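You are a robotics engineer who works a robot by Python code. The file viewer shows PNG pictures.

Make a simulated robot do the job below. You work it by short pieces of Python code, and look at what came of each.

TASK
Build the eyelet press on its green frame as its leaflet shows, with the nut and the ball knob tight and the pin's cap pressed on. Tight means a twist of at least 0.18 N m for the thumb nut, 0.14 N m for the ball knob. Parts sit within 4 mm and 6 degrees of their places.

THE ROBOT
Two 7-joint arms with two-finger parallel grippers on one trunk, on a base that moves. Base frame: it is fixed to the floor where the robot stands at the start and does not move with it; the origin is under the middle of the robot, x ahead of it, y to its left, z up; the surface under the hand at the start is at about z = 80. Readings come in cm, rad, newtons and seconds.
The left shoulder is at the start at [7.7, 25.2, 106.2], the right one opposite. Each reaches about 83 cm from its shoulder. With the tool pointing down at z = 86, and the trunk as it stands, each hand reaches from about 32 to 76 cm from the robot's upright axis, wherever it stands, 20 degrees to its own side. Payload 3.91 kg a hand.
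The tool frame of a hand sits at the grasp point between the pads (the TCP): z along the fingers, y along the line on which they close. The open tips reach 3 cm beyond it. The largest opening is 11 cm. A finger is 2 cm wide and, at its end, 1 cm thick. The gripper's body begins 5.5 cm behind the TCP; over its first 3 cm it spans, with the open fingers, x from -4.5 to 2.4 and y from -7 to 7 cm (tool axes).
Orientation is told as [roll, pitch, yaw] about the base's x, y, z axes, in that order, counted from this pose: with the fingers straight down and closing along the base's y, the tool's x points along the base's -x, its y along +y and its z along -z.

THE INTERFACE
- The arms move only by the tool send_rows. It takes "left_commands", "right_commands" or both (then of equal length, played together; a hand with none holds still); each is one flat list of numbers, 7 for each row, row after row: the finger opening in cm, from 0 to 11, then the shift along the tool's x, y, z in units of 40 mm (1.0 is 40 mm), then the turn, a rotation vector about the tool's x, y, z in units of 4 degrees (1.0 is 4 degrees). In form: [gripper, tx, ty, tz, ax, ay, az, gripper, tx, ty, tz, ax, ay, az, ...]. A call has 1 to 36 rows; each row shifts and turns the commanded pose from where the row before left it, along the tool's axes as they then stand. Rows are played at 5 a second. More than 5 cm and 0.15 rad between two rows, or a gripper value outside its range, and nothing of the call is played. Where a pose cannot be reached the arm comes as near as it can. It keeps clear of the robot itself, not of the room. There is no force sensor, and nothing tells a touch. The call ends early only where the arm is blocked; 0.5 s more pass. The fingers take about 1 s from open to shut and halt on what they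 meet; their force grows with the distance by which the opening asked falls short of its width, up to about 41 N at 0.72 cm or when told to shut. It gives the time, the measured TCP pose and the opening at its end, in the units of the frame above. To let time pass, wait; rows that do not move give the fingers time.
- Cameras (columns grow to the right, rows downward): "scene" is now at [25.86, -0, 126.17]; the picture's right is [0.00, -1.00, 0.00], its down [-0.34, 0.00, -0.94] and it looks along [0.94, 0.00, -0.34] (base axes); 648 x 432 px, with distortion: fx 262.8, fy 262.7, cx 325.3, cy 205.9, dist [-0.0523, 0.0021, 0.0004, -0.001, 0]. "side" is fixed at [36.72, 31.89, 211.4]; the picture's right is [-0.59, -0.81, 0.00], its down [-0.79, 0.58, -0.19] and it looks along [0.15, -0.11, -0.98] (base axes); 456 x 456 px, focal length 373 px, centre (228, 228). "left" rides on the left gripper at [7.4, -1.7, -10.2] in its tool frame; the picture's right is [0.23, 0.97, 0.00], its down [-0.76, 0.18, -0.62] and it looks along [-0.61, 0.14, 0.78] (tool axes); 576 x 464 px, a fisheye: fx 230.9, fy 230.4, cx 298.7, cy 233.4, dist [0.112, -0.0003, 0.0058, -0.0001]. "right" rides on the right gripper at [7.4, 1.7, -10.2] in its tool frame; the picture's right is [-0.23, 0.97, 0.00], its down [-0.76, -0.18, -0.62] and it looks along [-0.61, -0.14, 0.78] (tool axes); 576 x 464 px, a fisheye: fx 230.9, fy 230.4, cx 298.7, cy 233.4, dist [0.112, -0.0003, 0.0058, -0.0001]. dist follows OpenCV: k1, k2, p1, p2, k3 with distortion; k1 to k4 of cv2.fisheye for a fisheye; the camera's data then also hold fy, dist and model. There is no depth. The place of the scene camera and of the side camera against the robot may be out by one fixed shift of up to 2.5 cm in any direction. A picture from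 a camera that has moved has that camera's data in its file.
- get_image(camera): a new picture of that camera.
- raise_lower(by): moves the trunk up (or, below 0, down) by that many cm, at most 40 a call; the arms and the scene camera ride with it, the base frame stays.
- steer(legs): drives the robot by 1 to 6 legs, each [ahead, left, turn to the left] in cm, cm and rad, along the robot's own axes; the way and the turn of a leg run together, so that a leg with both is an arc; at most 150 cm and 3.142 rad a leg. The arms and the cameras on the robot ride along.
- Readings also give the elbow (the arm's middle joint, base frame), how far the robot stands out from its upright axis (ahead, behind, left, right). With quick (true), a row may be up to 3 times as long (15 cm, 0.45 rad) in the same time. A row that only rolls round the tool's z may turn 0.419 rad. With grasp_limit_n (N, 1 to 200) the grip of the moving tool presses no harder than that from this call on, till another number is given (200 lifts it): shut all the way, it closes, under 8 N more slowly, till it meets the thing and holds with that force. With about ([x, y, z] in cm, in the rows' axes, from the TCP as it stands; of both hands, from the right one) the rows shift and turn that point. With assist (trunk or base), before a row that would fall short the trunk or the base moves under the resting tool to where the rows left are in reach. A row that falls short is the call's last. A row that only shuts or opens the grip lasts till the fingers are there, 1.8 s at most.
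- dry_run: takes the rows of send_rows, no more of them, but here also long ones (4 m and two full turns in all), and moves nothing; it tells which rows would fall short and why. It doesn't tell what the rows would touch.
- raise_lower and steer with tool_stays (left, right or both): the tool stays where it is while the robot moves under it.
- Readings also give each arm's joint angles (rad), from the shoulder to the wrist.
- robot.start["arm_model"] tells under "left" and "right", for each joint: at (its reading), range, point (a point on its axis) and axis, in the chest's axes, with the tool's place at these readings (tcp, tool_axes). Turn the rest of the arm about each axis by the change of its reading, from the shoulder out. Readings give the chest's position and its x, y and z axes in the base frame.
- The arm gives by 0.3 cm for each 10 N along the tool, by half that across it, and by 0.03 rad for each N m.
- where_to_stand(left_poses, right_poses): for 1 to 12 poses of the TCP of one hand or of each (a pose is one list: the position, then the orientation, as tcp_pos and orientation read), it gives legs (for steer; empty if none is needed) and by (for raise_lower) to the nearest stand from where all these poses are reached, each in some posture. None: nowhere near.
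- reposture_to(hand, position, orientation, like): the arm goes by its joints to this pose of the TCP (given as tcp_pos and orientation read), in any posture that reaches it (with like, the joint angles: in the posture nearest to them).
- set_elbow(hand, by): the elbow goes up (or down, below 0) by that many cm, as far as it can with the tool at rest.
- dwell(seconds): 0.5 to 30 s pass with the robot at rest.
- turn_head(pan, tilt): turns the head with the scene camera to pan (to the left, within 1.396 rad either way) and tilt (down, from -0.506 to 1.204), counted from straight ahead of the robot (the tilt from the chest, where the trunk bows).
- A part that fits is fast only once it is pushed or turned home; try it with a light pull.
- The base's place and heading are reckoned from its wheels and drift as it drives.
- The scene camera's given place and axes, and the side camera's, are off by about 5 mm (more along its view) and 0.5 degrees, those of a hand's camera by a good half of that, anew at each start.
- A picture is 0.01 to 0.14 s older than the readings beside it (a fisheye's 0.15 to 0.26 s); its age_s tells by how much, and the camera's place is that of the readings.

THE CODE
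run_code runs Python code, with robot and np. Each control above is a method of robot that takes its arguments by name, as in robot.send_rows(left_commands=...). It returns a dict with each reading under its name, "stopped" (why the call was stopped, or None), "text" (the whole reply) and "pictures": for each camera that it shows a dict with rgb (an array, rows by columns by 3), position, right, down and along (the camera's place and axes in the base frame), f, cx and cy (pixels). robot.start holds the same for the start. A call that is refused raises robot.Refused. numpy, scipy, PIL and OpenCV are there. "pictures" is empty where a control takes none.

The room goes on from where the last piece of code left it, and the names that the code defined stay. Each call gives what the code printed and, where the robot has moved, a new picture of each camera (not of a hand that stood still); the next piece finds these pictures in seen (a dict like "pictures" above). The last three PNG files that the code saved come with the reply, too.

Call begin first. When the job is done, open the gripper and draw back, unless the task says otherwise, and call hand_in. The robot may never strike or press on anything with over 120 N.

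Request:
begin()

```text
The code runs in /workdir/runs/start0.
clock: 0.0
left_tcp_pos: [33.66, 14.08, 117.57]
left_orientation: [0.0, -0.001, 0.0]
left_grip_width: 11.03
left_joint angles: [2.644, 0.578, -1.141, 1.927, 2.288, -2.011, 1.616]
left_elbow: [32.78, 41.22, 121.82]
right_tcp_pos: [40.86, -13.96, 115.86]
right_orientation: [-0.001, 0.001, 0.0]
right_grip_width: 11.0
right_joint angles: [2.599, 0.557, -1.246, 1.77, -1.021, 2.011, -1.737]
right_elbow: [33.89, -40.47, 120.54]
trunk travel left (down, up): [-32.5, 18.9]
robot x, y, heading: [-0.09, -0.12, 0.0]
stands out: [45.5, 31.1, 48.4, 47.6]
chest position: [6.02, 0.01, 107.27]
chest axes: [[0.8457, 0.0, -0.5337], [0.0, 1.0, 0.0], [0.5337, 0.0, 0.8457]]
head pan, tilt: [0.0, 0.351]
at 0 s; pictures: scene, right, left, side
```

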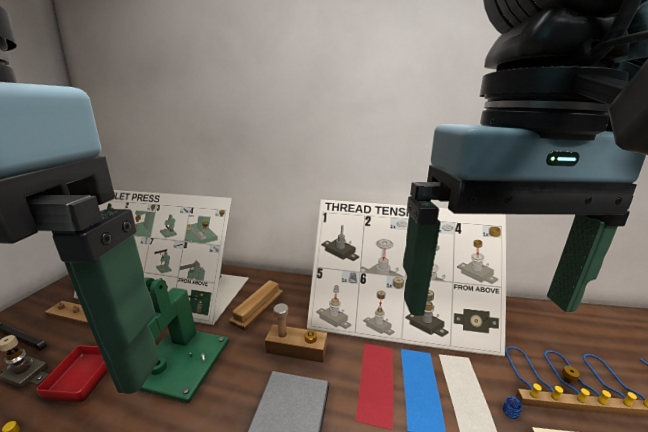

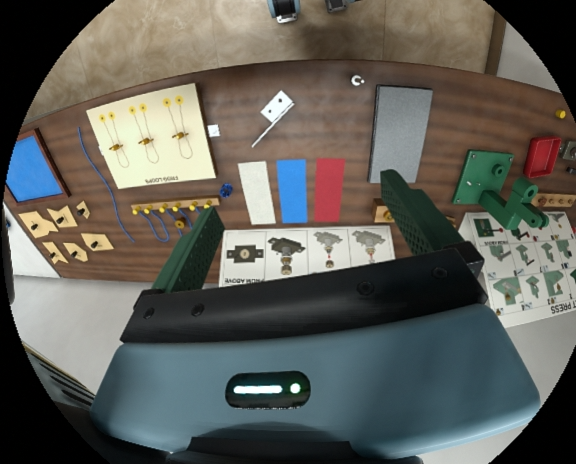

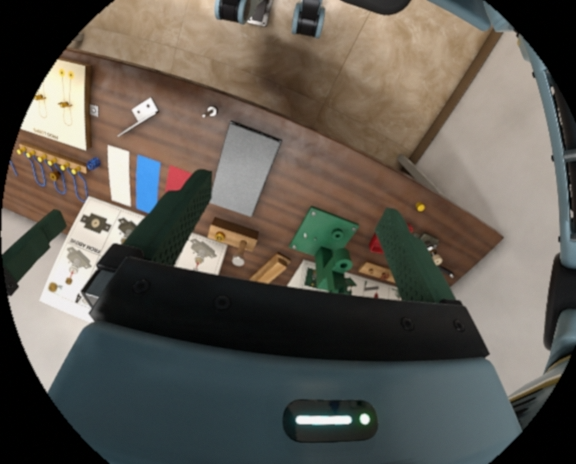

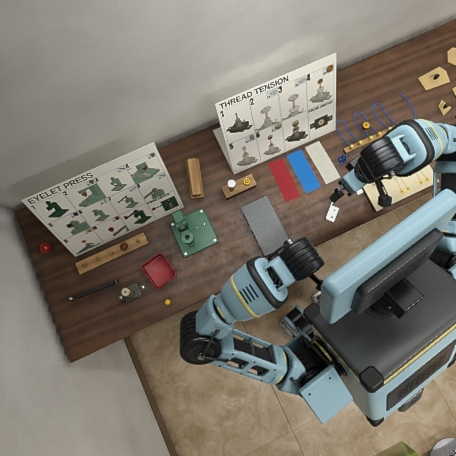

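```python
import cv2, json
from PIL import Image
print(robot.start.keys())
for k,v in robot.start.items():
    if k not in ('pictures','text'): print(k, v)
for c,p in robot.start['pictures'].items():
    print(c,{k:v for k,v in p.items() if k!='rgb'})
def crop(p,x0,y0,x1,y1,s,name):
    im=p['rgb'] if isinstance(p,dict) else p
    a=np.ascontiguousarray(im[y0:y1,x0:x1])
    a=cv2.resize(a,None,fx=s,fy=s,interpolation=cv2.INTER_CUBIC)
    Image.fromarray(a).save(name)
P=robot.start['pictures']
crop(P['side'],0,120,300,380,4,'a.png')
```

```text
dict_keys(['stopped', 'text', 'clock', 'left_tcp_pos', 'left_orientation', 'left_grip_width', 'left_joint angles', 'left_elbow', 'right_tcp_pos', 'right_orientation', 'right_grip_width', 'right_joint angles', 'right_elbow', 'trunk travel left (down, up)', 'robot x, y, heading', 'stands out', 'chest position', 'chest axes', 'head pan, tilt', 'pictures', 'arm_model'])
stopped None
clock 0.0
left_tcp_pos [33.66, 14.08, 117.57]
left_orientation [0.0, -0.001, 0.0]
left_grip_width 11.03
left_joint angles [2.644, 0.578, -1.141, 1.927, 2.288, -2.011, 1.616]
left_elbow [32.78, 41.22, 121.82]
right_tcp_pos [40.86, -13.96, 115.86]
right_orientation [-0.001, 0.001, 0.0]
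right_grip_width 11.0
right_joint angles [2.599, 0.557, -1.246, 1.77, -1.021, 2.011, -1.737]
right_elbow [33.89, -40.47, 120.54]
trunk travel left (down, up) [-32.5, 18.9]
robot x, y, heading [-0.09, -0.12, 0.0]
stands out [45.5, 31.1, 48.4, 47.6]
chest position [6.02, 0.01, 107.27]
chest axes [[0.8457, 0.0, -0.5337], [0.0, 1.0, 0.0], [0.5337, 0.0, 0.8457]]
head pan, tilt [0.0, 0.351]
arm_model {'left': {'at': [2.6447, 0.57718, -1.14092, 1.92667, 2.28882, -2.0101, 1.6153], 'range': [[-1.15192, 2.96706], [-0.40143, 2.56563], [-2.56563, 2.56563], [0.03491, 2.51327], [-2.86234, 2.86234], [-2.00713, 2.00713], [-3.00197, 3.00197]], 'point': [[2.0, 18.2, 0.0], [2.0, 25.2, 0.0], [5.99, 30.65, 7.36], [14.9, 41.07, 26.42], [13.33, 32.92, 32.48], [7.87, 14.04, 39.55], [10.81, 14.04, 34.89]], 'axis': [[0.0, -1.0, 0.0], [-0.8791, 0.0, 0.4767], [-0.3995, -0.5456, -0.7367], [0.9075, -0.3493, -0.2334], [0.2611, 0.9041, -0.3382], [-0.8449, 0.0445, -0.5331], [-0.5336, 0.0001, 0.8457]], 'slides': [False, False, False, False, False, False, False], 'tcp': [18.01, 14.03, 23.48], 'tool_axes': [[-0.8457, 0.0001, -0.5336], [0.0001, 1.0, -0.0001], [0.5336, -0.0001, -0.8457]]}, 'right': {'at': [2.5981, 0.55693, -1.24564, 1.76889, -1.02067, 2.00992, -1.7366], 'range': [[-1.15192, 2.96706], [-0.40143, 2.56563], [-2.56563, 2.56563], [0.03491, 2.51327], [-2.86234, 2.86234], [-2.00713, 2.00713], [-3.00197, 3.00197]], 'point': [[2.0, -18.2, 0.0], [2.0, -25.2, 0.0], [6.38, -30.48, 7.25], [16.57, -40.38, 25.96], [16.86, -32.68, 32.77], [14.76, -14.04, 41.94], [17.69, -14.04, 37.29]], 'axis': [[0.0, -1.0, 0.0], [0.8559, 0.0, -0.5171], [0.439, -0.5286, 0.7265], [-0.8984, -0.2712, 0.3455], [-0.1006, 0.8927, 0.4393], [-0.8341, 0.165, -0.5263], [0.5336, 0.0, -0.8457]], 'slides': [False, False, False, False, False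, False, False], 'tcp': [24.9, -14.04, 25.87], 'tool_axes': [[-0.8457, -0.0001, -0.5336], [-0.0001, 1.0, 0.0], [0.5336, 0.0, -0.8457]]}}
scene {'position': array([ 25.86,  -0.  , 126.17]), 'right': array([ 0., -1.,  0.]), 'down': array([-0.3429,  0.    , -0.9394]), 'along': array([ 0.9394,  0.    , -0.3429]), 'f': 262.8, 'cx': 325.3, 'cy': 205.9, 'fy': 262.7, 'dist': array([-0.0523,  0.0021,  0.0004, -0.001 ,  0.    ]), 'model': 'radial', 'age_s': 0.105}
right {'position': array([ 33.45, -12.21, 126.04]), 'right': array([2.264e-01, 9.741e-01, 7.000e-04]), 'down': array([ 0.7616, -0.1775,  0.6233]), 'along': array([ 0.6072, -0.1407, -0.782 ]), 'f': 230.9, 'cx': 298.7, 'cy': 233.4, 'fy': 230.4, 'dist': array([ 1.12e-01, -3.00e-04,  5.80e-03, -1.00e-04]), 'model': 'fisheye', 'age_s': 0.209}
left {'position': array([ 26.24,  12.34, 127.92]), 'right': array([-0.2267,  0.974 ,  0.001 ]), 'down': array([0.7614, 0.1765, 0.6238]), 'along': array([ 0.6073,  0.1422, -0.7816]), 'f': 230.9, 'cx': 298.7, 'cy': 233.4, 'fy': 230.4, 'dist': array([ 1.12e-01, -3.00e-04,  5.80e-03, -1.00e-04]), 'model': 'fisheye', 'age_s': 0.214}
side {'position': array([ 36.72,  31.89, 211.4 ]), 'right': array([-0.5881, -0.8088,  0.    ]), 'down': array([-0.7945,  0.5778, -0.1869]), 'along': array([ 0.1512, -0.1099, -0.9824]), 'f': 373.4, 'cx': 228.0, 'cy': 228.0, 'age_s': 0.131}
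at 0 s; pictures: a.png
```

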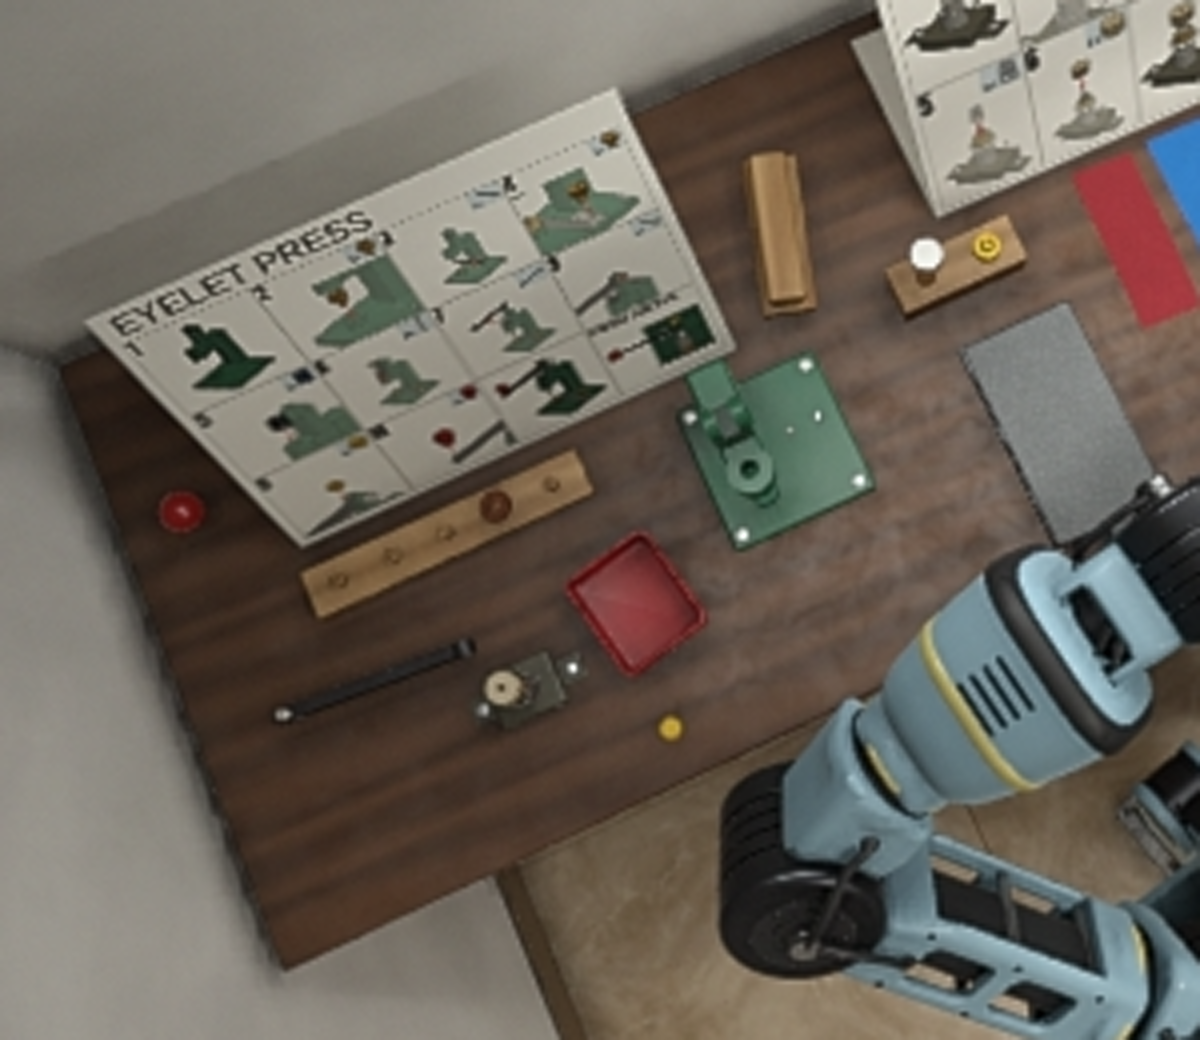

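```python
import time
from scipy.spatial.transform import Rotation as Rot
R0=np.diag([-1.,1.,-1.])
def ori2R(o): return Rot.from_euler('xyz',o).as_matrix()@R0
def R2ori(R): return Rot.from_matrix(R@R0.T).as_euler('xyz')
def K(p): return np.array([[p['f'],0,p['cx']],[0,p.get('fy',p['f']),p['cy']],[0,0,1.]])
def camR(p): return np.array([p['right'],p['down'],p['along']],float)  # rows
def ray(p,u,v):
    pt=np.array([[[u,v]]],float)
    m=p.get('model')
    if m=='fisheye':
        xd=(u-p['cx'])/p['f']; yd=(v-p['cy'])/p['fy']; td=np.hypot(xd,yd); k=p['dist']; t=td
        for i in range(30):
            f=t*(1+k[0]*t**2+k[1]*t**4+k[2]*t**6+k[3]*t**8)-td
            df=1+3*k[0]*t**2+5*k[1]*t**4+7*k[2]*t**6+9*k[3]*t**8
            t-=f/df
        d=np.array([np.sin(t)*xd/max(td,1e-9),np.sin(t)*yd/max(td,1e-9),np.cos(t)])
    elif m=='radial':
        n=cv2.undistortPointsIter(pt,K(p),np.array(p['dist'],float),None,None,(3,50,1e-9))[0,0]; d=np.array([n[0],n[1],1])
    else:
        d=np.array([(u-p['cx'])/p['f'],(v-p['cy'])/p['f'],1])
    d=camR(p).T@d
    return d/np.linalg.norm(d)
def proj(p,X):
    X=np.asarray(X,float); one=X.ndim==1; X=X.reshape(-1,3)
    c=(X-np.array(p['position']))@camR(p).T
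    m=p.get('model')
    if m=='fisheye':
        r=np.hypot(c[:,0],c[:,1]); t=np.arctan2(r,c[:,2]); k=p['dist']
        td=t*(1+k[0]*t**2+k[1]*t**4+k[2]*t**6+k[3]*t**8); s=td/np.maximum(r,1e-9)
        uv=np.stack([p['f']*c[:,0]*s+p['cx'],p['fy']*c[:,1]*s+p['cy']],1)
    elif m=='radial':
        x=c[:,0]/c[:,2]; y=c[:,1]/c[:,2]; k1,k2,p1,p2,k3=p['dist']; r2=x*x+y*y; g=1+k1*r2+k2*r2*r2+k3*r2**3
        uv=np.stack([p['f']*(x*g+2*p1*x*y+p2*(r2+2*x*x))+p['cx'],p['fy']*(y*g+p1*(r2+2*y*y)+2*p2*x*y)+p['cy']],1)
    else:
        uv=np.stack([p['f']*c[:,0]/c[:,2]+p['cx'],p['f']*c[:,1]/c[:,2]+p['cy']],1)
    return uv[0] if one else uv
def onz(p,u,v,z=80.):
    d=ray(p,u,v); o=np.array(p['position']); return o+d*(z-o[2])/d[2]
def tri(obs):
    A=np.zeros((3,3)); b=np.zeros(3)
    for p,u,v in obs:
        d=ray(p,u,v); M=np.eye(3)-np.outer(d,d); A+=M; b+=M@np.array(p['position'])
    X=np.linalg.solve(A,b)
    return X,[np.round(proj(p,X)-[u,v],1).tolist() for p,u,v in obs]
np.set_printoptions(precision=2,suppress=True,linewidth=160)
s=P['side']
for n,(u,v) in dict(frameFL=(742,540),frameFR=(865,485),frameBR=(808,360),frameBL=(686,415),ball=(182,512),leverA=(280,715),leverB=(472,648),tray=(637,603),cap=(671,728),rackL=(310,595),rackR=(585,470),leafBL=(302,545),leafBR=(735,348),pin=(927,256),nut=(987,245),wood=(780,230),tblFL=(283,968),tblBL=(62,366),tblF=(850,700),mat=(1050,400)).items():
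    print(n,onz(s,u/4,v/4+120))
for n,(u,v) in dict(fence=(333,212),knob=(352,178),).items(): print(n,onz(s,u,v))
r=P['right']
for n,(u,v) in dict(fence=(277,105),thing=(357,80),sq=(213,130)).items(): print(n,onz(r,u,v))
```

```text
frameFL [57.92 35.05 80.  ]
frameFR [55.52 23.39 80.  ]
frameBR [67.83 20.9  80.  ]
frameBL [70.13 32.68 80.  ]
ball [89.16 73.78 80.  ]
leverA [68.93 76.02 80.  ]
leverB [64.   59.48 80.  ]
tray [58.78 45.66 80.  ]
cap [48.15 49.31 80.  ]
rackL [76.23 68.47 80.  ]
rackR [71.29 42.79 80.  ]
leafBL [80.4  66.72 80.  ]
leafBR [72.63 25.6  80.  ]
pin [69.41  6.43 80.  ]
nut [67.02  1.36 80.  ]
wood [79.36 15.89 80.  ]
tblFL [50.96 86.74 80.  ]
tblBL [107.    75.71  80.  ]
tblF [41.   35.43 80.  ]
mat [52.01  5.43 80.  ]
fence [ 39.4  -16.94  80.  ]
knob [ 45.27 -30.68  80.  ]
fence [ 38.51 -17.5   80.  ]
thing [37.11 -2.26 80.  ]
sq [ 39.66 -31.12  80.  ]
at 0 s; pictures: none, as the robot has not moved
```

```python
print(onz(s,500/4,880/4+120,0),onz(s,175,456,0))
S={}
def upd(r):
    for k,v in r.items():
        if k not in('pictures','text'): S[k]=v
    if r.get('stopped'): print('STOPPED:',r['stopped'])
    return r
upd(robot.start)
r=upd(robot.turn_head(pan=0.75,tilt=0.65))
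print(r['text'])
r=robot.get_image(camera='scene'); print(r.keys()); print(r['text'])
```

```text
[52.01 90.22  0.  ] [-11.56 100.85   0.  ]
clock: 1.5
left_tcp_pos: [33.66, 14.08, 117.57]
left_orientation: [0.0, -0.001, 0.0]
left_grip_width: 11.03
left_joint angles: [2.644, 0.578, -1.141, 1.927, 2.288, -2.011, 1.616]
left_elbow: [32.78, 41.22, 121.82]
right_tcp_pos: [40.86, -13.96, 115.86]
right_orientation: [-0.001, 0.001, 0.0]
right_grip_width: 11.0
right_joint angles: [2.599, 0.557, -1.246, 1.77, -1.021, 2.011, -1.737]
right_elbow: [33.89, -40.47, 120.54]
trunk travel left (down, up): [-32.5, 18.9]
robot x, y, heading: [-0.09, -0.12, 0.0]
stands out: [45.5, 31.1, 48.4, 47.6]
chest position: [6.02, 0.01, 107.27]
chest axes: [[0.8457, 0.0, -0.5337], [0.0, 1.0, 0.0], [0.5337, 0.0, 0.8457]]
head pan, tilt: [0.752, 0.651]
dict_keys(['stopped', 'text', 'taken', 'pictures'])
taken
at 2 s; pictures: scene, side
```

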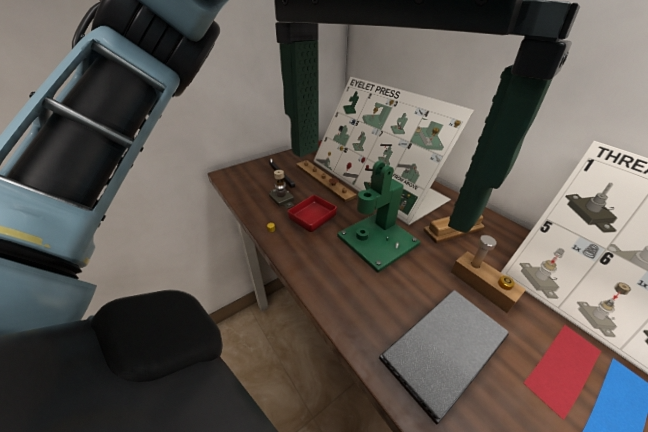

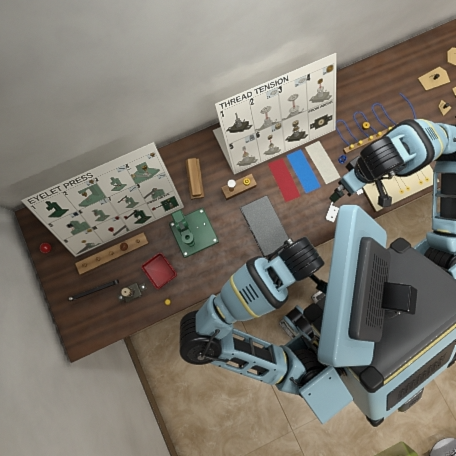

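```python
sc=seen['scene']; s=seen['side']
for n,a,b in [('TL',(22,200.5),(351,77)),('TR',(153.3,142.5),(474,110)),('BL',(75.5,256.3),(314,161)),('BR',(183.7,207),(408,223))]:
    print(n,tri([(s,*a),(sc,*b)]))
def pose(h): return np.array(S[h+'_tcp_pos'],float),ori2R(S[h+'_orientation'])
G={'left':11.,'right':11.}
def mkrows(p,R,wps,step=3.5,astep=0.12):
    # wps: list of (pos,R,grip)
    rows=[]
    for (p1,R1,g) in wps:
        p1=np.array(p1,float)
        rv=Rot.from_matrix(R.T@R1).as_rotvec()
        n=int(max(1,np.ceil(np.linalg.norm(p1-p)/step-1e-6),np.ceil(np.linalg.norm(rv)/astep-1e-6)))
        dp=(p1-p)/n; dR=Rot.from_rotvec(rv/n).as_matrix()
        for i in range(n):
            rows.append([g,*(R.T@dp/4),*(np.degrees(rv/n)/4)])
            R=R@dR
        p=p1; R=R1
    return rows
def flat(rows): return [float(x) for r in rows for x in r]
def send(h,rows,**kw):
    r=None
    for i in range(0,len(rows),36):
        r=upd(robot.send_rows(**{h+'_commands':flat(rows[i:i+36])},**kw))
        if r.get('stopped'): break
    G[h]=rows[-1][0]
    return r
def st(h):
    print(h,np.array(S[h+'_tcp_pos']),'ori',np.round(np.degrees(S[h+'_orientation']),1),'w',S[h+'_grip_width'],'q',np.array(S[h+'_joint angles']),'elb',np.array(S[h+'_elbow']),'t',S['clock'])
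def go(h,p=None,R=None,g=None,step=3.5,astep=0.12,v=True,**kw):
    p0,R0_=pose(h)
    p=p0 if p is None else np.array(p,float); R=R0_ if R is None else R; g=G[h] if g is None else g
    r=send(h,mkrows(p0,R0_,[(p,R,g)],step,astep),**kw)
    if v:
        st(h); p1,R1=pose(h); print('   err',p1-p,np.round(np.degrees(Rot.from_matrix(R1@R.T).as_rotvec()),1))
    return r
def dry(h,wps):
    p0,R0_=pose(h); rows=mkrows(p0,R0_,[(p,R,G[h]) for p,R in wps],step=15,astep=0.5)
    r=robot.dry_run(**{h+'_commands':flat(rows)}); print(r['text']); return r
def RPY(r,p,y): return ori2R(np.radians([r,p,y]))
def pic(c):
    r=robot.get_image(camera=c); return r['pictures'][c]
def rect(p,center=None,dirv=None,up=(0,0,1),fov=50,size=900,name=None):
    # virtual pinhole view
    o=np.array(p['position'],float)
    a=np.array(center,float)-o if center is not None else np.array(dirv,float); a/=np.linalg.norm(a)
    rr=np.cross(a,up); rr/=np.linalg.norm(rr); dd=np.cross(a,rr)
    f=size/2/np.tan(np.radians(fov/2))
    u,v=np.meshgrid(np.arange(size)-size/2,np.arange(size)-size/2)
    X=o+a[None]*f+u.reshape(-1,1)*rr+v.reshape(-1,1)*dd
    uv=proj(p,X).astype(np.float32).reshape(size,size,2)
    im=cv2.remap(p['rgb'],uv[...,0],uv[...,1],cv2.INTER_CUBIC)
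    if name: Image.fromarray(im).save(name)
    return dict(rgb=im,position=o,right=rr,down=dd,along=a,f=f,cx=size/2,cy=size/2)
def plane(p,o,ex,ey,w,h,ppc,name=None):
    u,v=np.meshgrid(np.arange(int(w*ppc))/ppc,np.arange(int(h*ppc))/ppc)
    X=np.array(o,float)+u.reshape(-1,1)*np.array(ex)+v.reshape(-1,1)*np.array(ey)
    uv=proj(p,X).astype(np.float32).reshape(*u.shape,2)
    im=cv2.remap(p['rgb'],uv[...,0],uv[...,1],cv2.INTER_CUBIC)
    if name: Image.fromarray(im).save(name)
    return im
print(RPY(0,-45,0))
dry('left',[((55,35,112),RPY(0,-45,0))])
```

```text
TL (array([ 95.22,  64.28, 105.07]), [[-0.2, 0.7], [0.6, -0.1]])
TR (array([ 87.64,  22.99, 105.1 ]), [[-0.4, 0.6], [1.0, -0.1]])
BL (array([80.41, 67.18, 79.14]), [[-0.2, 1.0], [1.0, -0.1]])
BR (array([72.59, 25.9 , 79.5 ]), [[-0.4, 0.9], [1.5, 0.0]])
[[-0.71  0.    0.71]
 [ 0.    1.    0.  ]
 [-0.71  0.   -0.71]]
every row is in reach
at 2 s; pictures: scene, side
```

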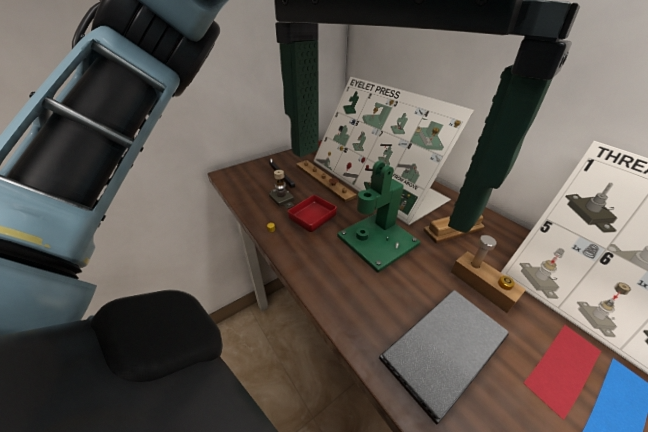

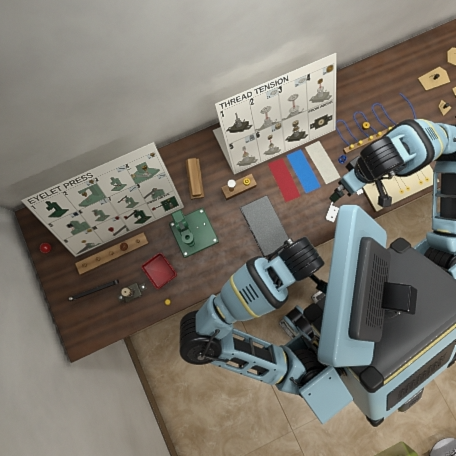

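```python
r=upd(robot.steer(legs=[[0,0,-0.185],[0,33,0]])); print(r['text'])
r=upd(robot.turn_head(pan=0.1,tilt=0.7))
```

```text
clock: 5.9
left_tcp_pos: [42.37, 40.73, 117.52]
left_orientation: [0.0, 0.001, -0.202]
left_grip_width: 11.03
left_joint angles: [2.644, 0.578, -1.141, 1.927, 2.288, -2.011, 1.616]
left_elbow: [46.36, 67.84, 121.98]
right_tcp_pos: [43.89, 11.84, 115.84]
right_orientation: [-0.001, -0.001, -0.2]
right_grip_width: 11.0
right_joint angles: [2.599, 0.557, -1.246, 1.77, -1.021, 2.011, -1.737]
right_elbow: [31.49, -12.8, 120.24]
trunk travel left (down, up): [-32.5, 18.9]
robot x, y, heading: [6.44, 34.0, -0.201]
stands out: [45.5, 31.1, 48.3, 47.7]
chest position: [12.42, 32.44, 107.3]
chest axes: [[0.8289, -0.1677, -0.5337], [0.1985, 0.9801, 0.0004], [0.523, -0.1063, 0.8457]]
head pan, tilt: [0.752, 0.651]
at 7 s; pictures: scene, right, left, side
```

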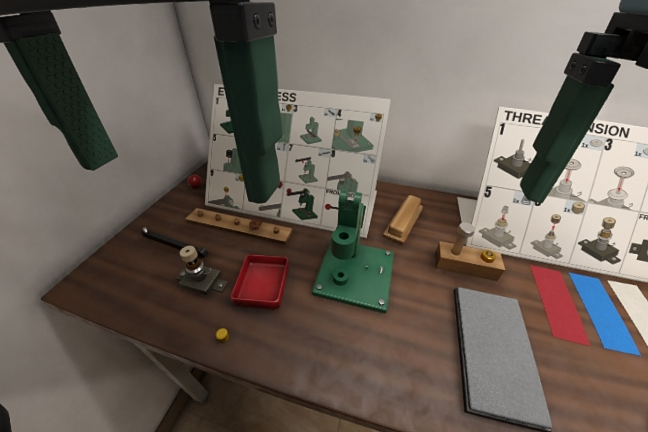

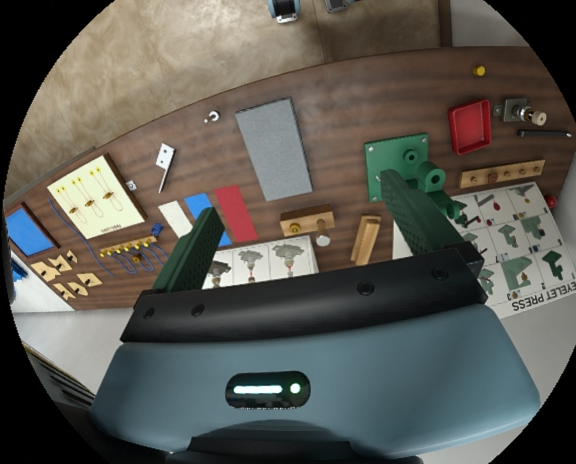

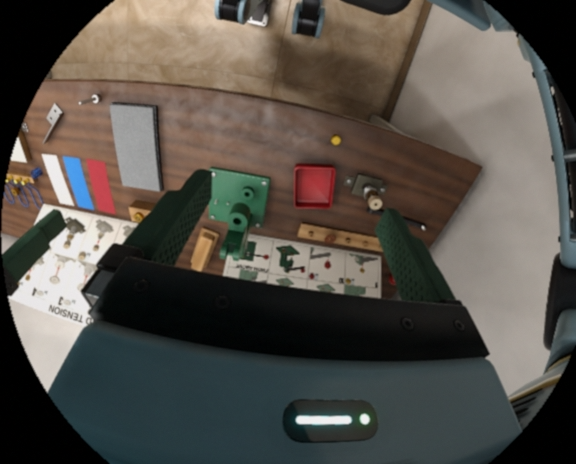

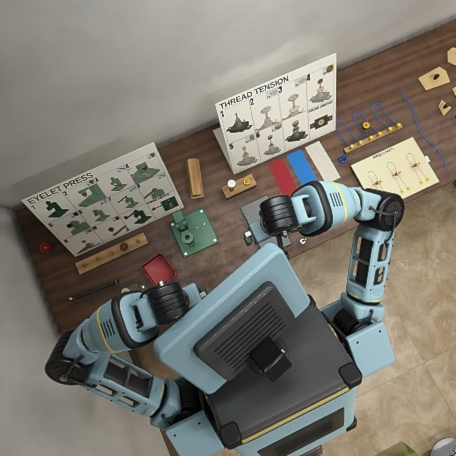

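```python
YB=-10.6
U=np.array([np.cos(np.radians(YB)),np.sin(np.radians(YB)),0]); V=np.array([-U[1],U[0],0]); Z=np.array([0,0,1.])
def B(u,v,z): return u*U+v*V+z*Z
def toB(p): p=np.asarray(p); return np.array([p@U,p@V,p[2]])
def RB(r,p,y): return RPY(r,p,y+YB)
print(toB(S['left_tcp_pos']),toB(S['right_tcp_pos']))
dry('left',[(B(66,60,104),RB(0,-45,0))])
r=go('left',B(66,60,104),RB(0,-45,0))
p=pic('left'); L0=p
TL=np.array([95.22,64.28,105.07]);TR=np.array([87.64,22.99,105.1]);BL=np.array([80.41,67.18,79.14])
ex=(TR-TL)/np.linalg.norm(TR-TL); ey=(BL-TL); ey-=ex*(ey@ex); ey/=np.linalg.norm(ey)
plane(p,TL-2*ex-2*ey,ex,ey,46,34,30,'a.png');
```

```text
[ 34.25  47.83 117.48] [ 40.76  19.68 115.89]
every row is in reach
left [ 75.9   46.91 104.26] ori [  0.4 -45.1 -11.1] w 11.03 q [ 2.29  0.85 -1.45  1.75  1.09 -1.31  0.94] elb [ 46.91  74.8  110.54] t 9.9
   err [-0.01  0.07  0.26] [ 0.3 -0.2 -0.2]
at 10 s; pictures: scene, left, side, a.png
```

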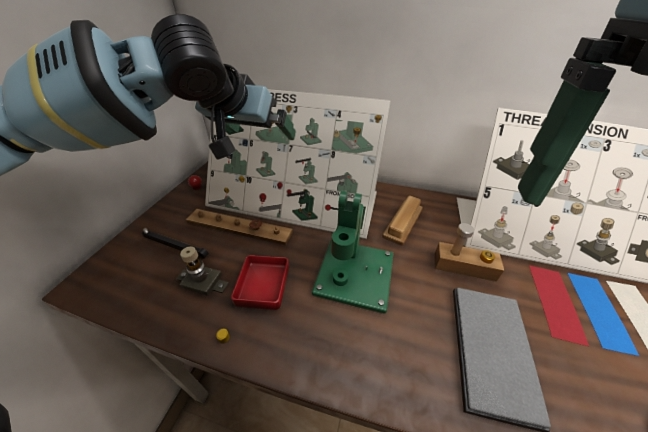

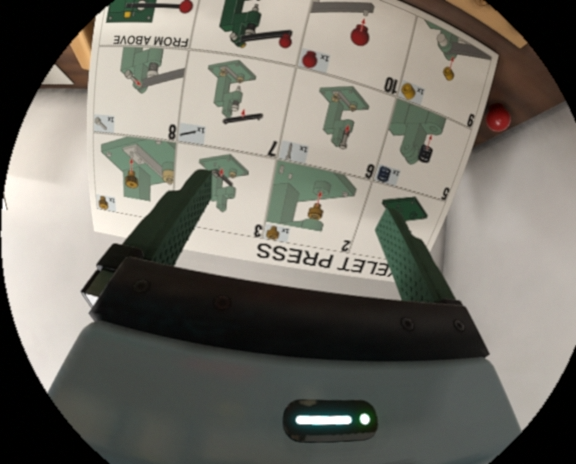

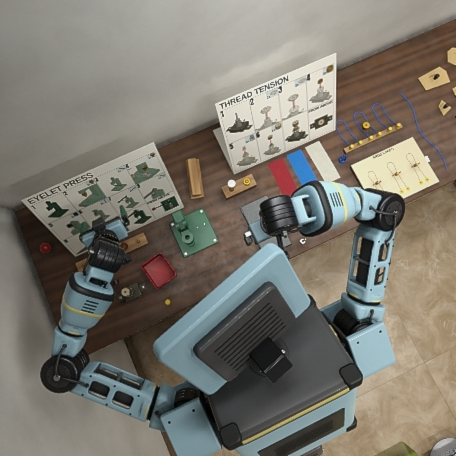

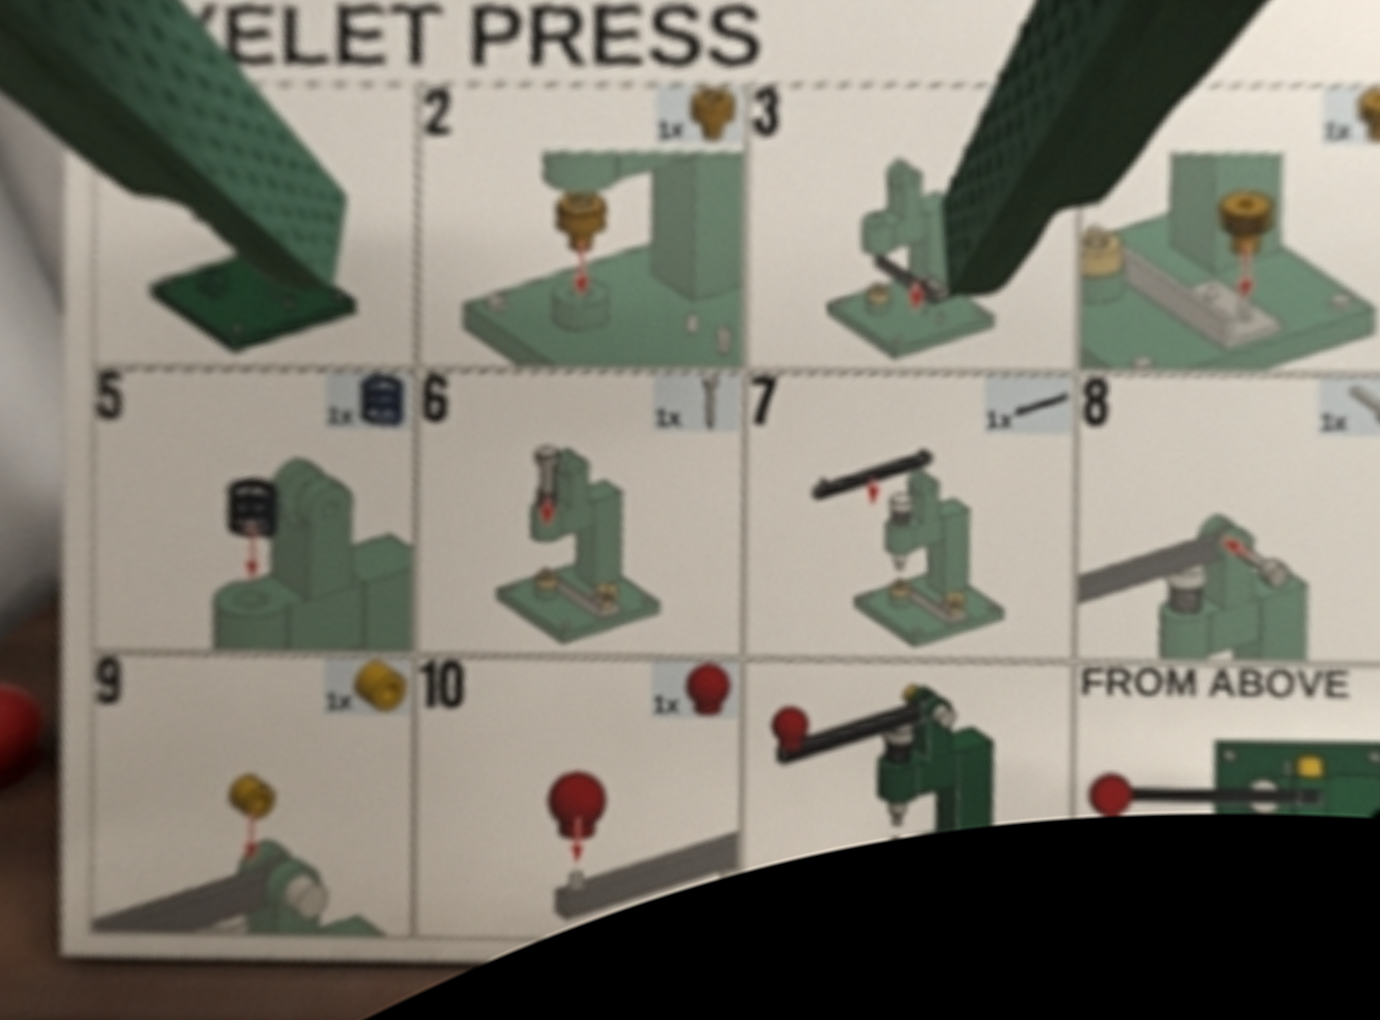

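```python
r=go('left',B(70,47,107),RB(0,-48,0))
p=pic('left'); L1=p
plane(p,TL+19*ex-0*ey,ex,ey,26,22,50,'a.png');
```

```text
left [ 77.52  33.32 107.18] ori [ -0.5 -47.9 -10. ] w 11.03 q [ 2.36  0.47 -1.47  1.49  1.03 -1.36  1.07] elb [ 51.39  63.09 112.97] t 11.2
   err [ 0.07 -0.    0.18] [-0.3  0.2  0.3]
at 11 s; pictures: scene, left, side, a.png
```

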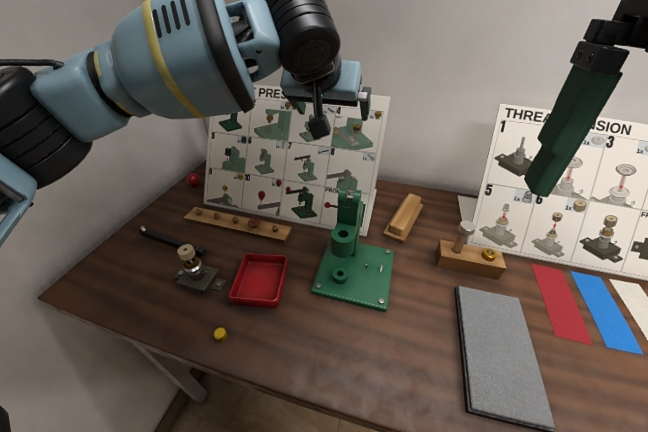

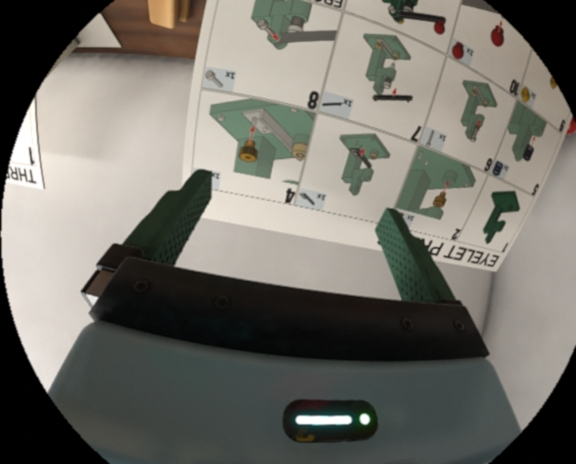

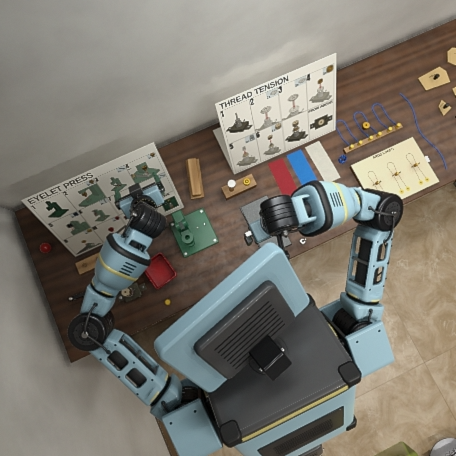

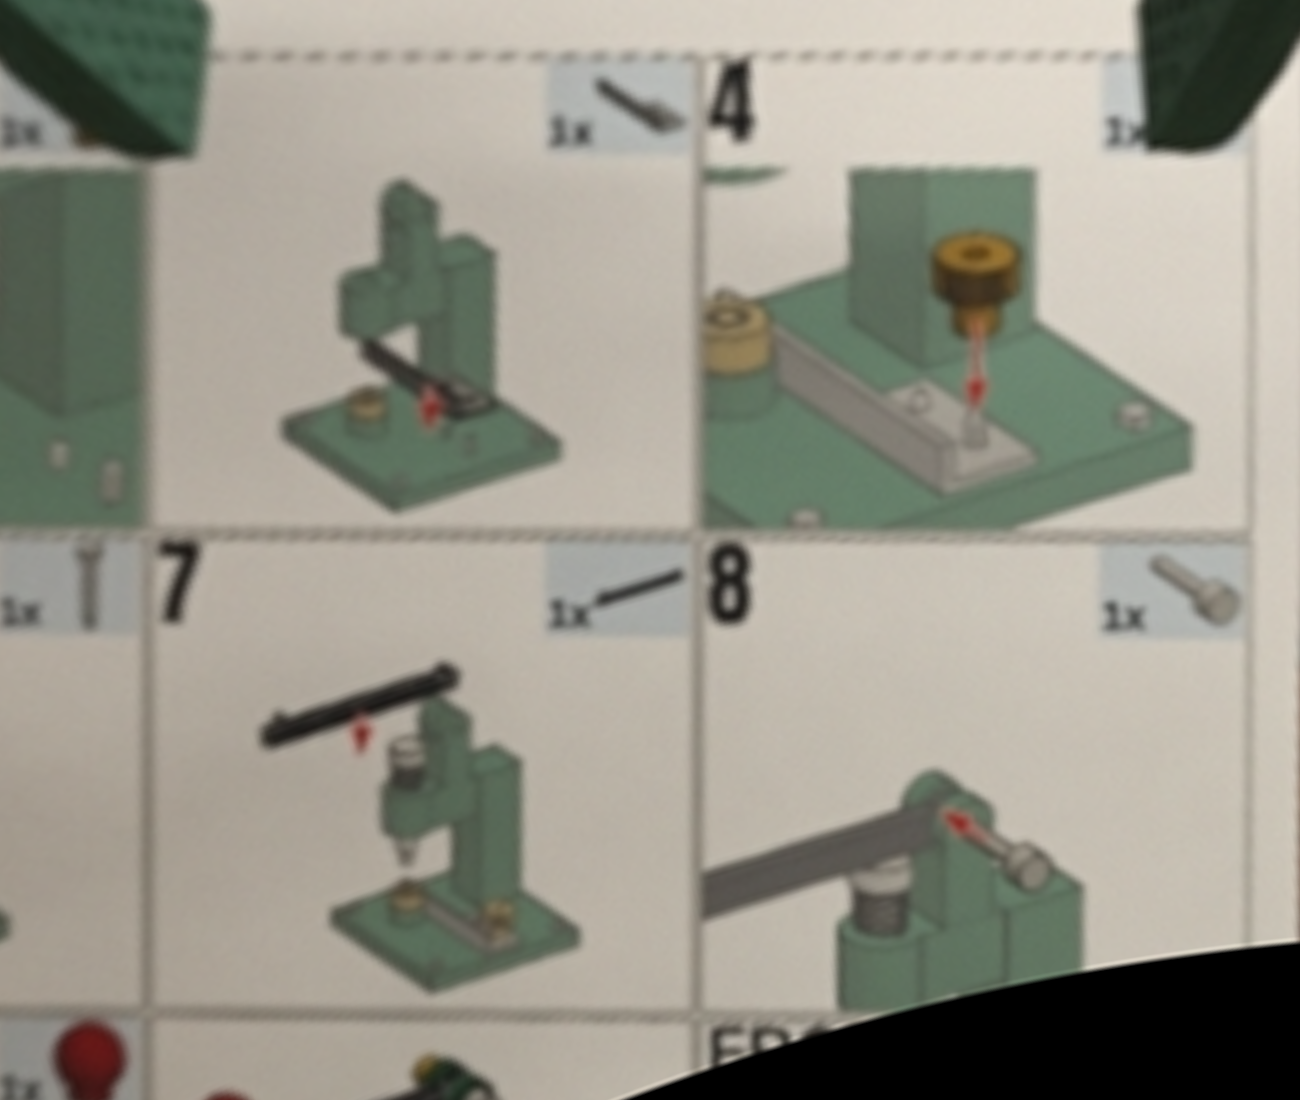

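```python
r=go('left',B(68,56,104),RB(0,-35,0),v=False)
r=go('left',B(68,56,96),RB(0,-35,0))
p=pic('left'); L2=p
plane(p,TL+19*ex+17*ey,ex,ey,26,14,50,'a.png');
plane(p,TL-1*ex+10*ey,ex,ey,26,21,50,'b.png');
```

```text
left [77.04 42.49 95.86] ori [ -0.4 -35.1 -10.4] w 11.03 q [ 2.15  0.7  -1.47  1.59  1.11 -1.31  0.94] elb [ 49.37  70.28 107.82] t 13.4
   err [-0.1  -0.05 -0.14] [-0.3 -0.1 -0.1]
at 13 s; pictures: scene, left, side, a.png, b.png
```

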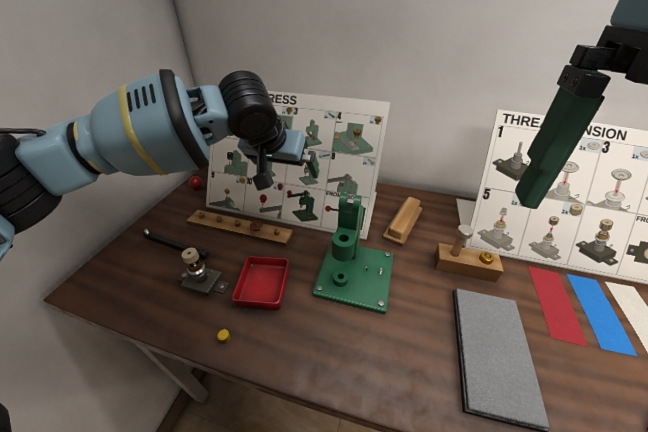

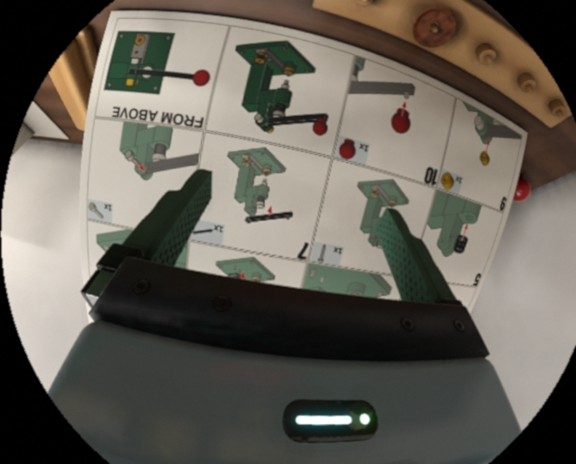

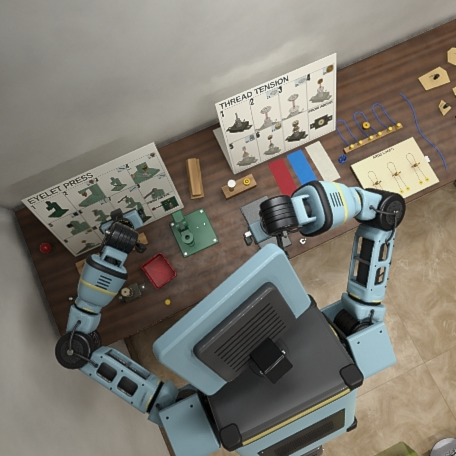

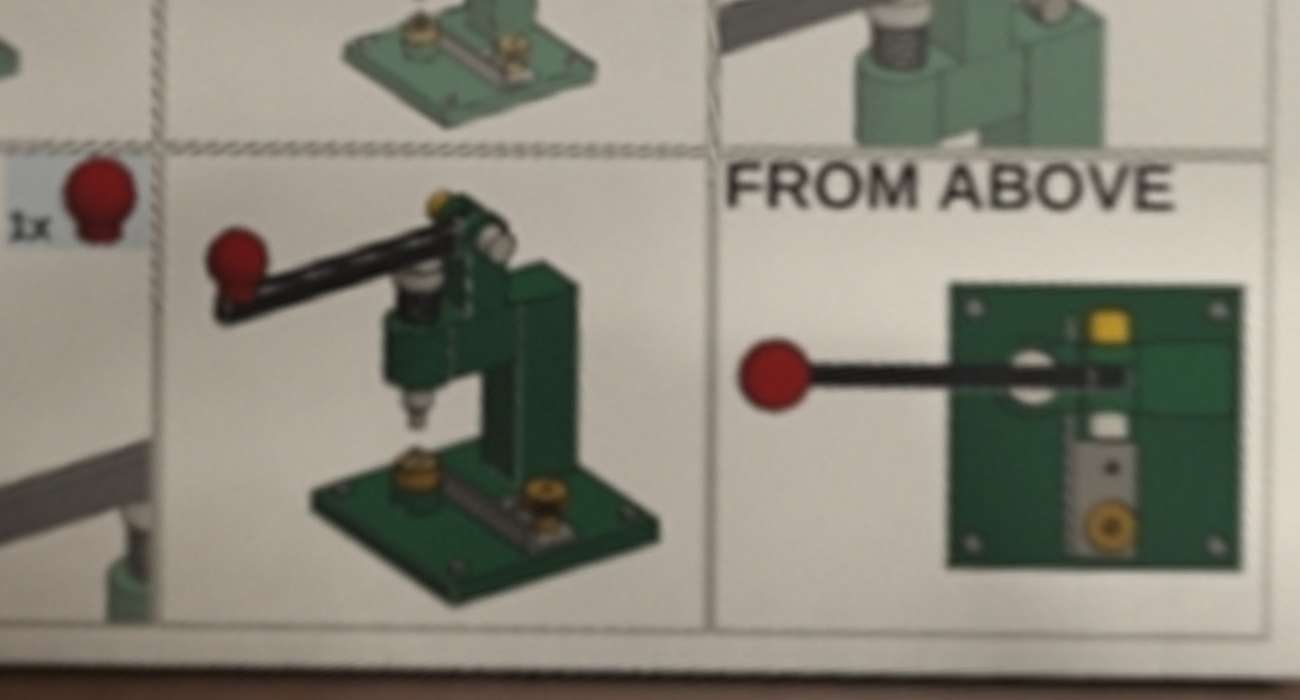

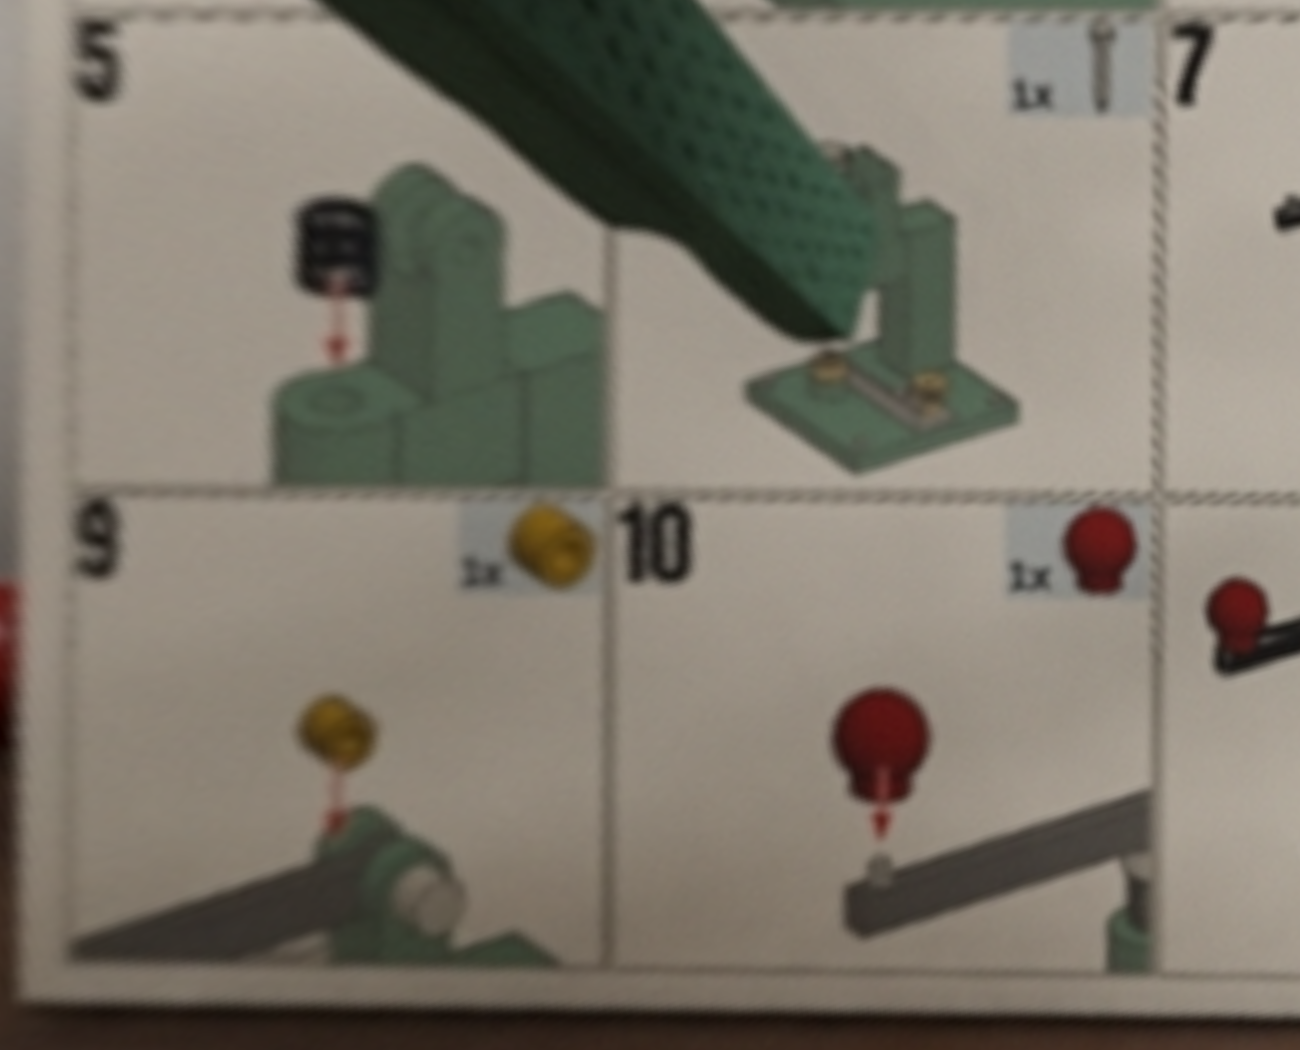

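```python
r=go('left',B(60,62,104),RB(0,-20,0),v=False)
r=go('left',B(54,70,98),RB(0,0,0))
r=go('right',B(64,20,100),RB(0,0,0))
pl=pic('left'); pr=pic('right')
def top(p,u0,v0,w,h,z=80,ppc=30,name=None):
    # plan view, U up, V to the left, centred at (u0,v0)
    return plane(p,B(u0+h/2,v0+w/2,z),-V,-U,w,h,ppc,name)
top(pl,52,68,40,30,80,30,'a.png'); top(pr,62,22,44,30,80,30,'b.png');
```

```text
left [65.84 58.93 98.  ] ori [ -0.1   0.  -10.5] w 11.03 q [ 2.23  1.01 -1.38  1.64  1.64 -1.84  0.67] elb [ 44.06  78.96 108.47] t 16.0
   err [-0.12  0.06  0.  ] [-0.1  0.   0.1]
right [66.73  7.89 99.91] ori [  0.    0.3 -10.8] w 11.0 q [ 2.34  0.28 -1.56  0.99 -1.43  1.74 -2.42] elb [ 39.35  -4.86 113.85] t 18.3
   err [ 0.14  0.   -0.09] [ 0.1  0.3 -0.2]
at 18 s; pictures: scene, right, left, side, a.png, b.png
```

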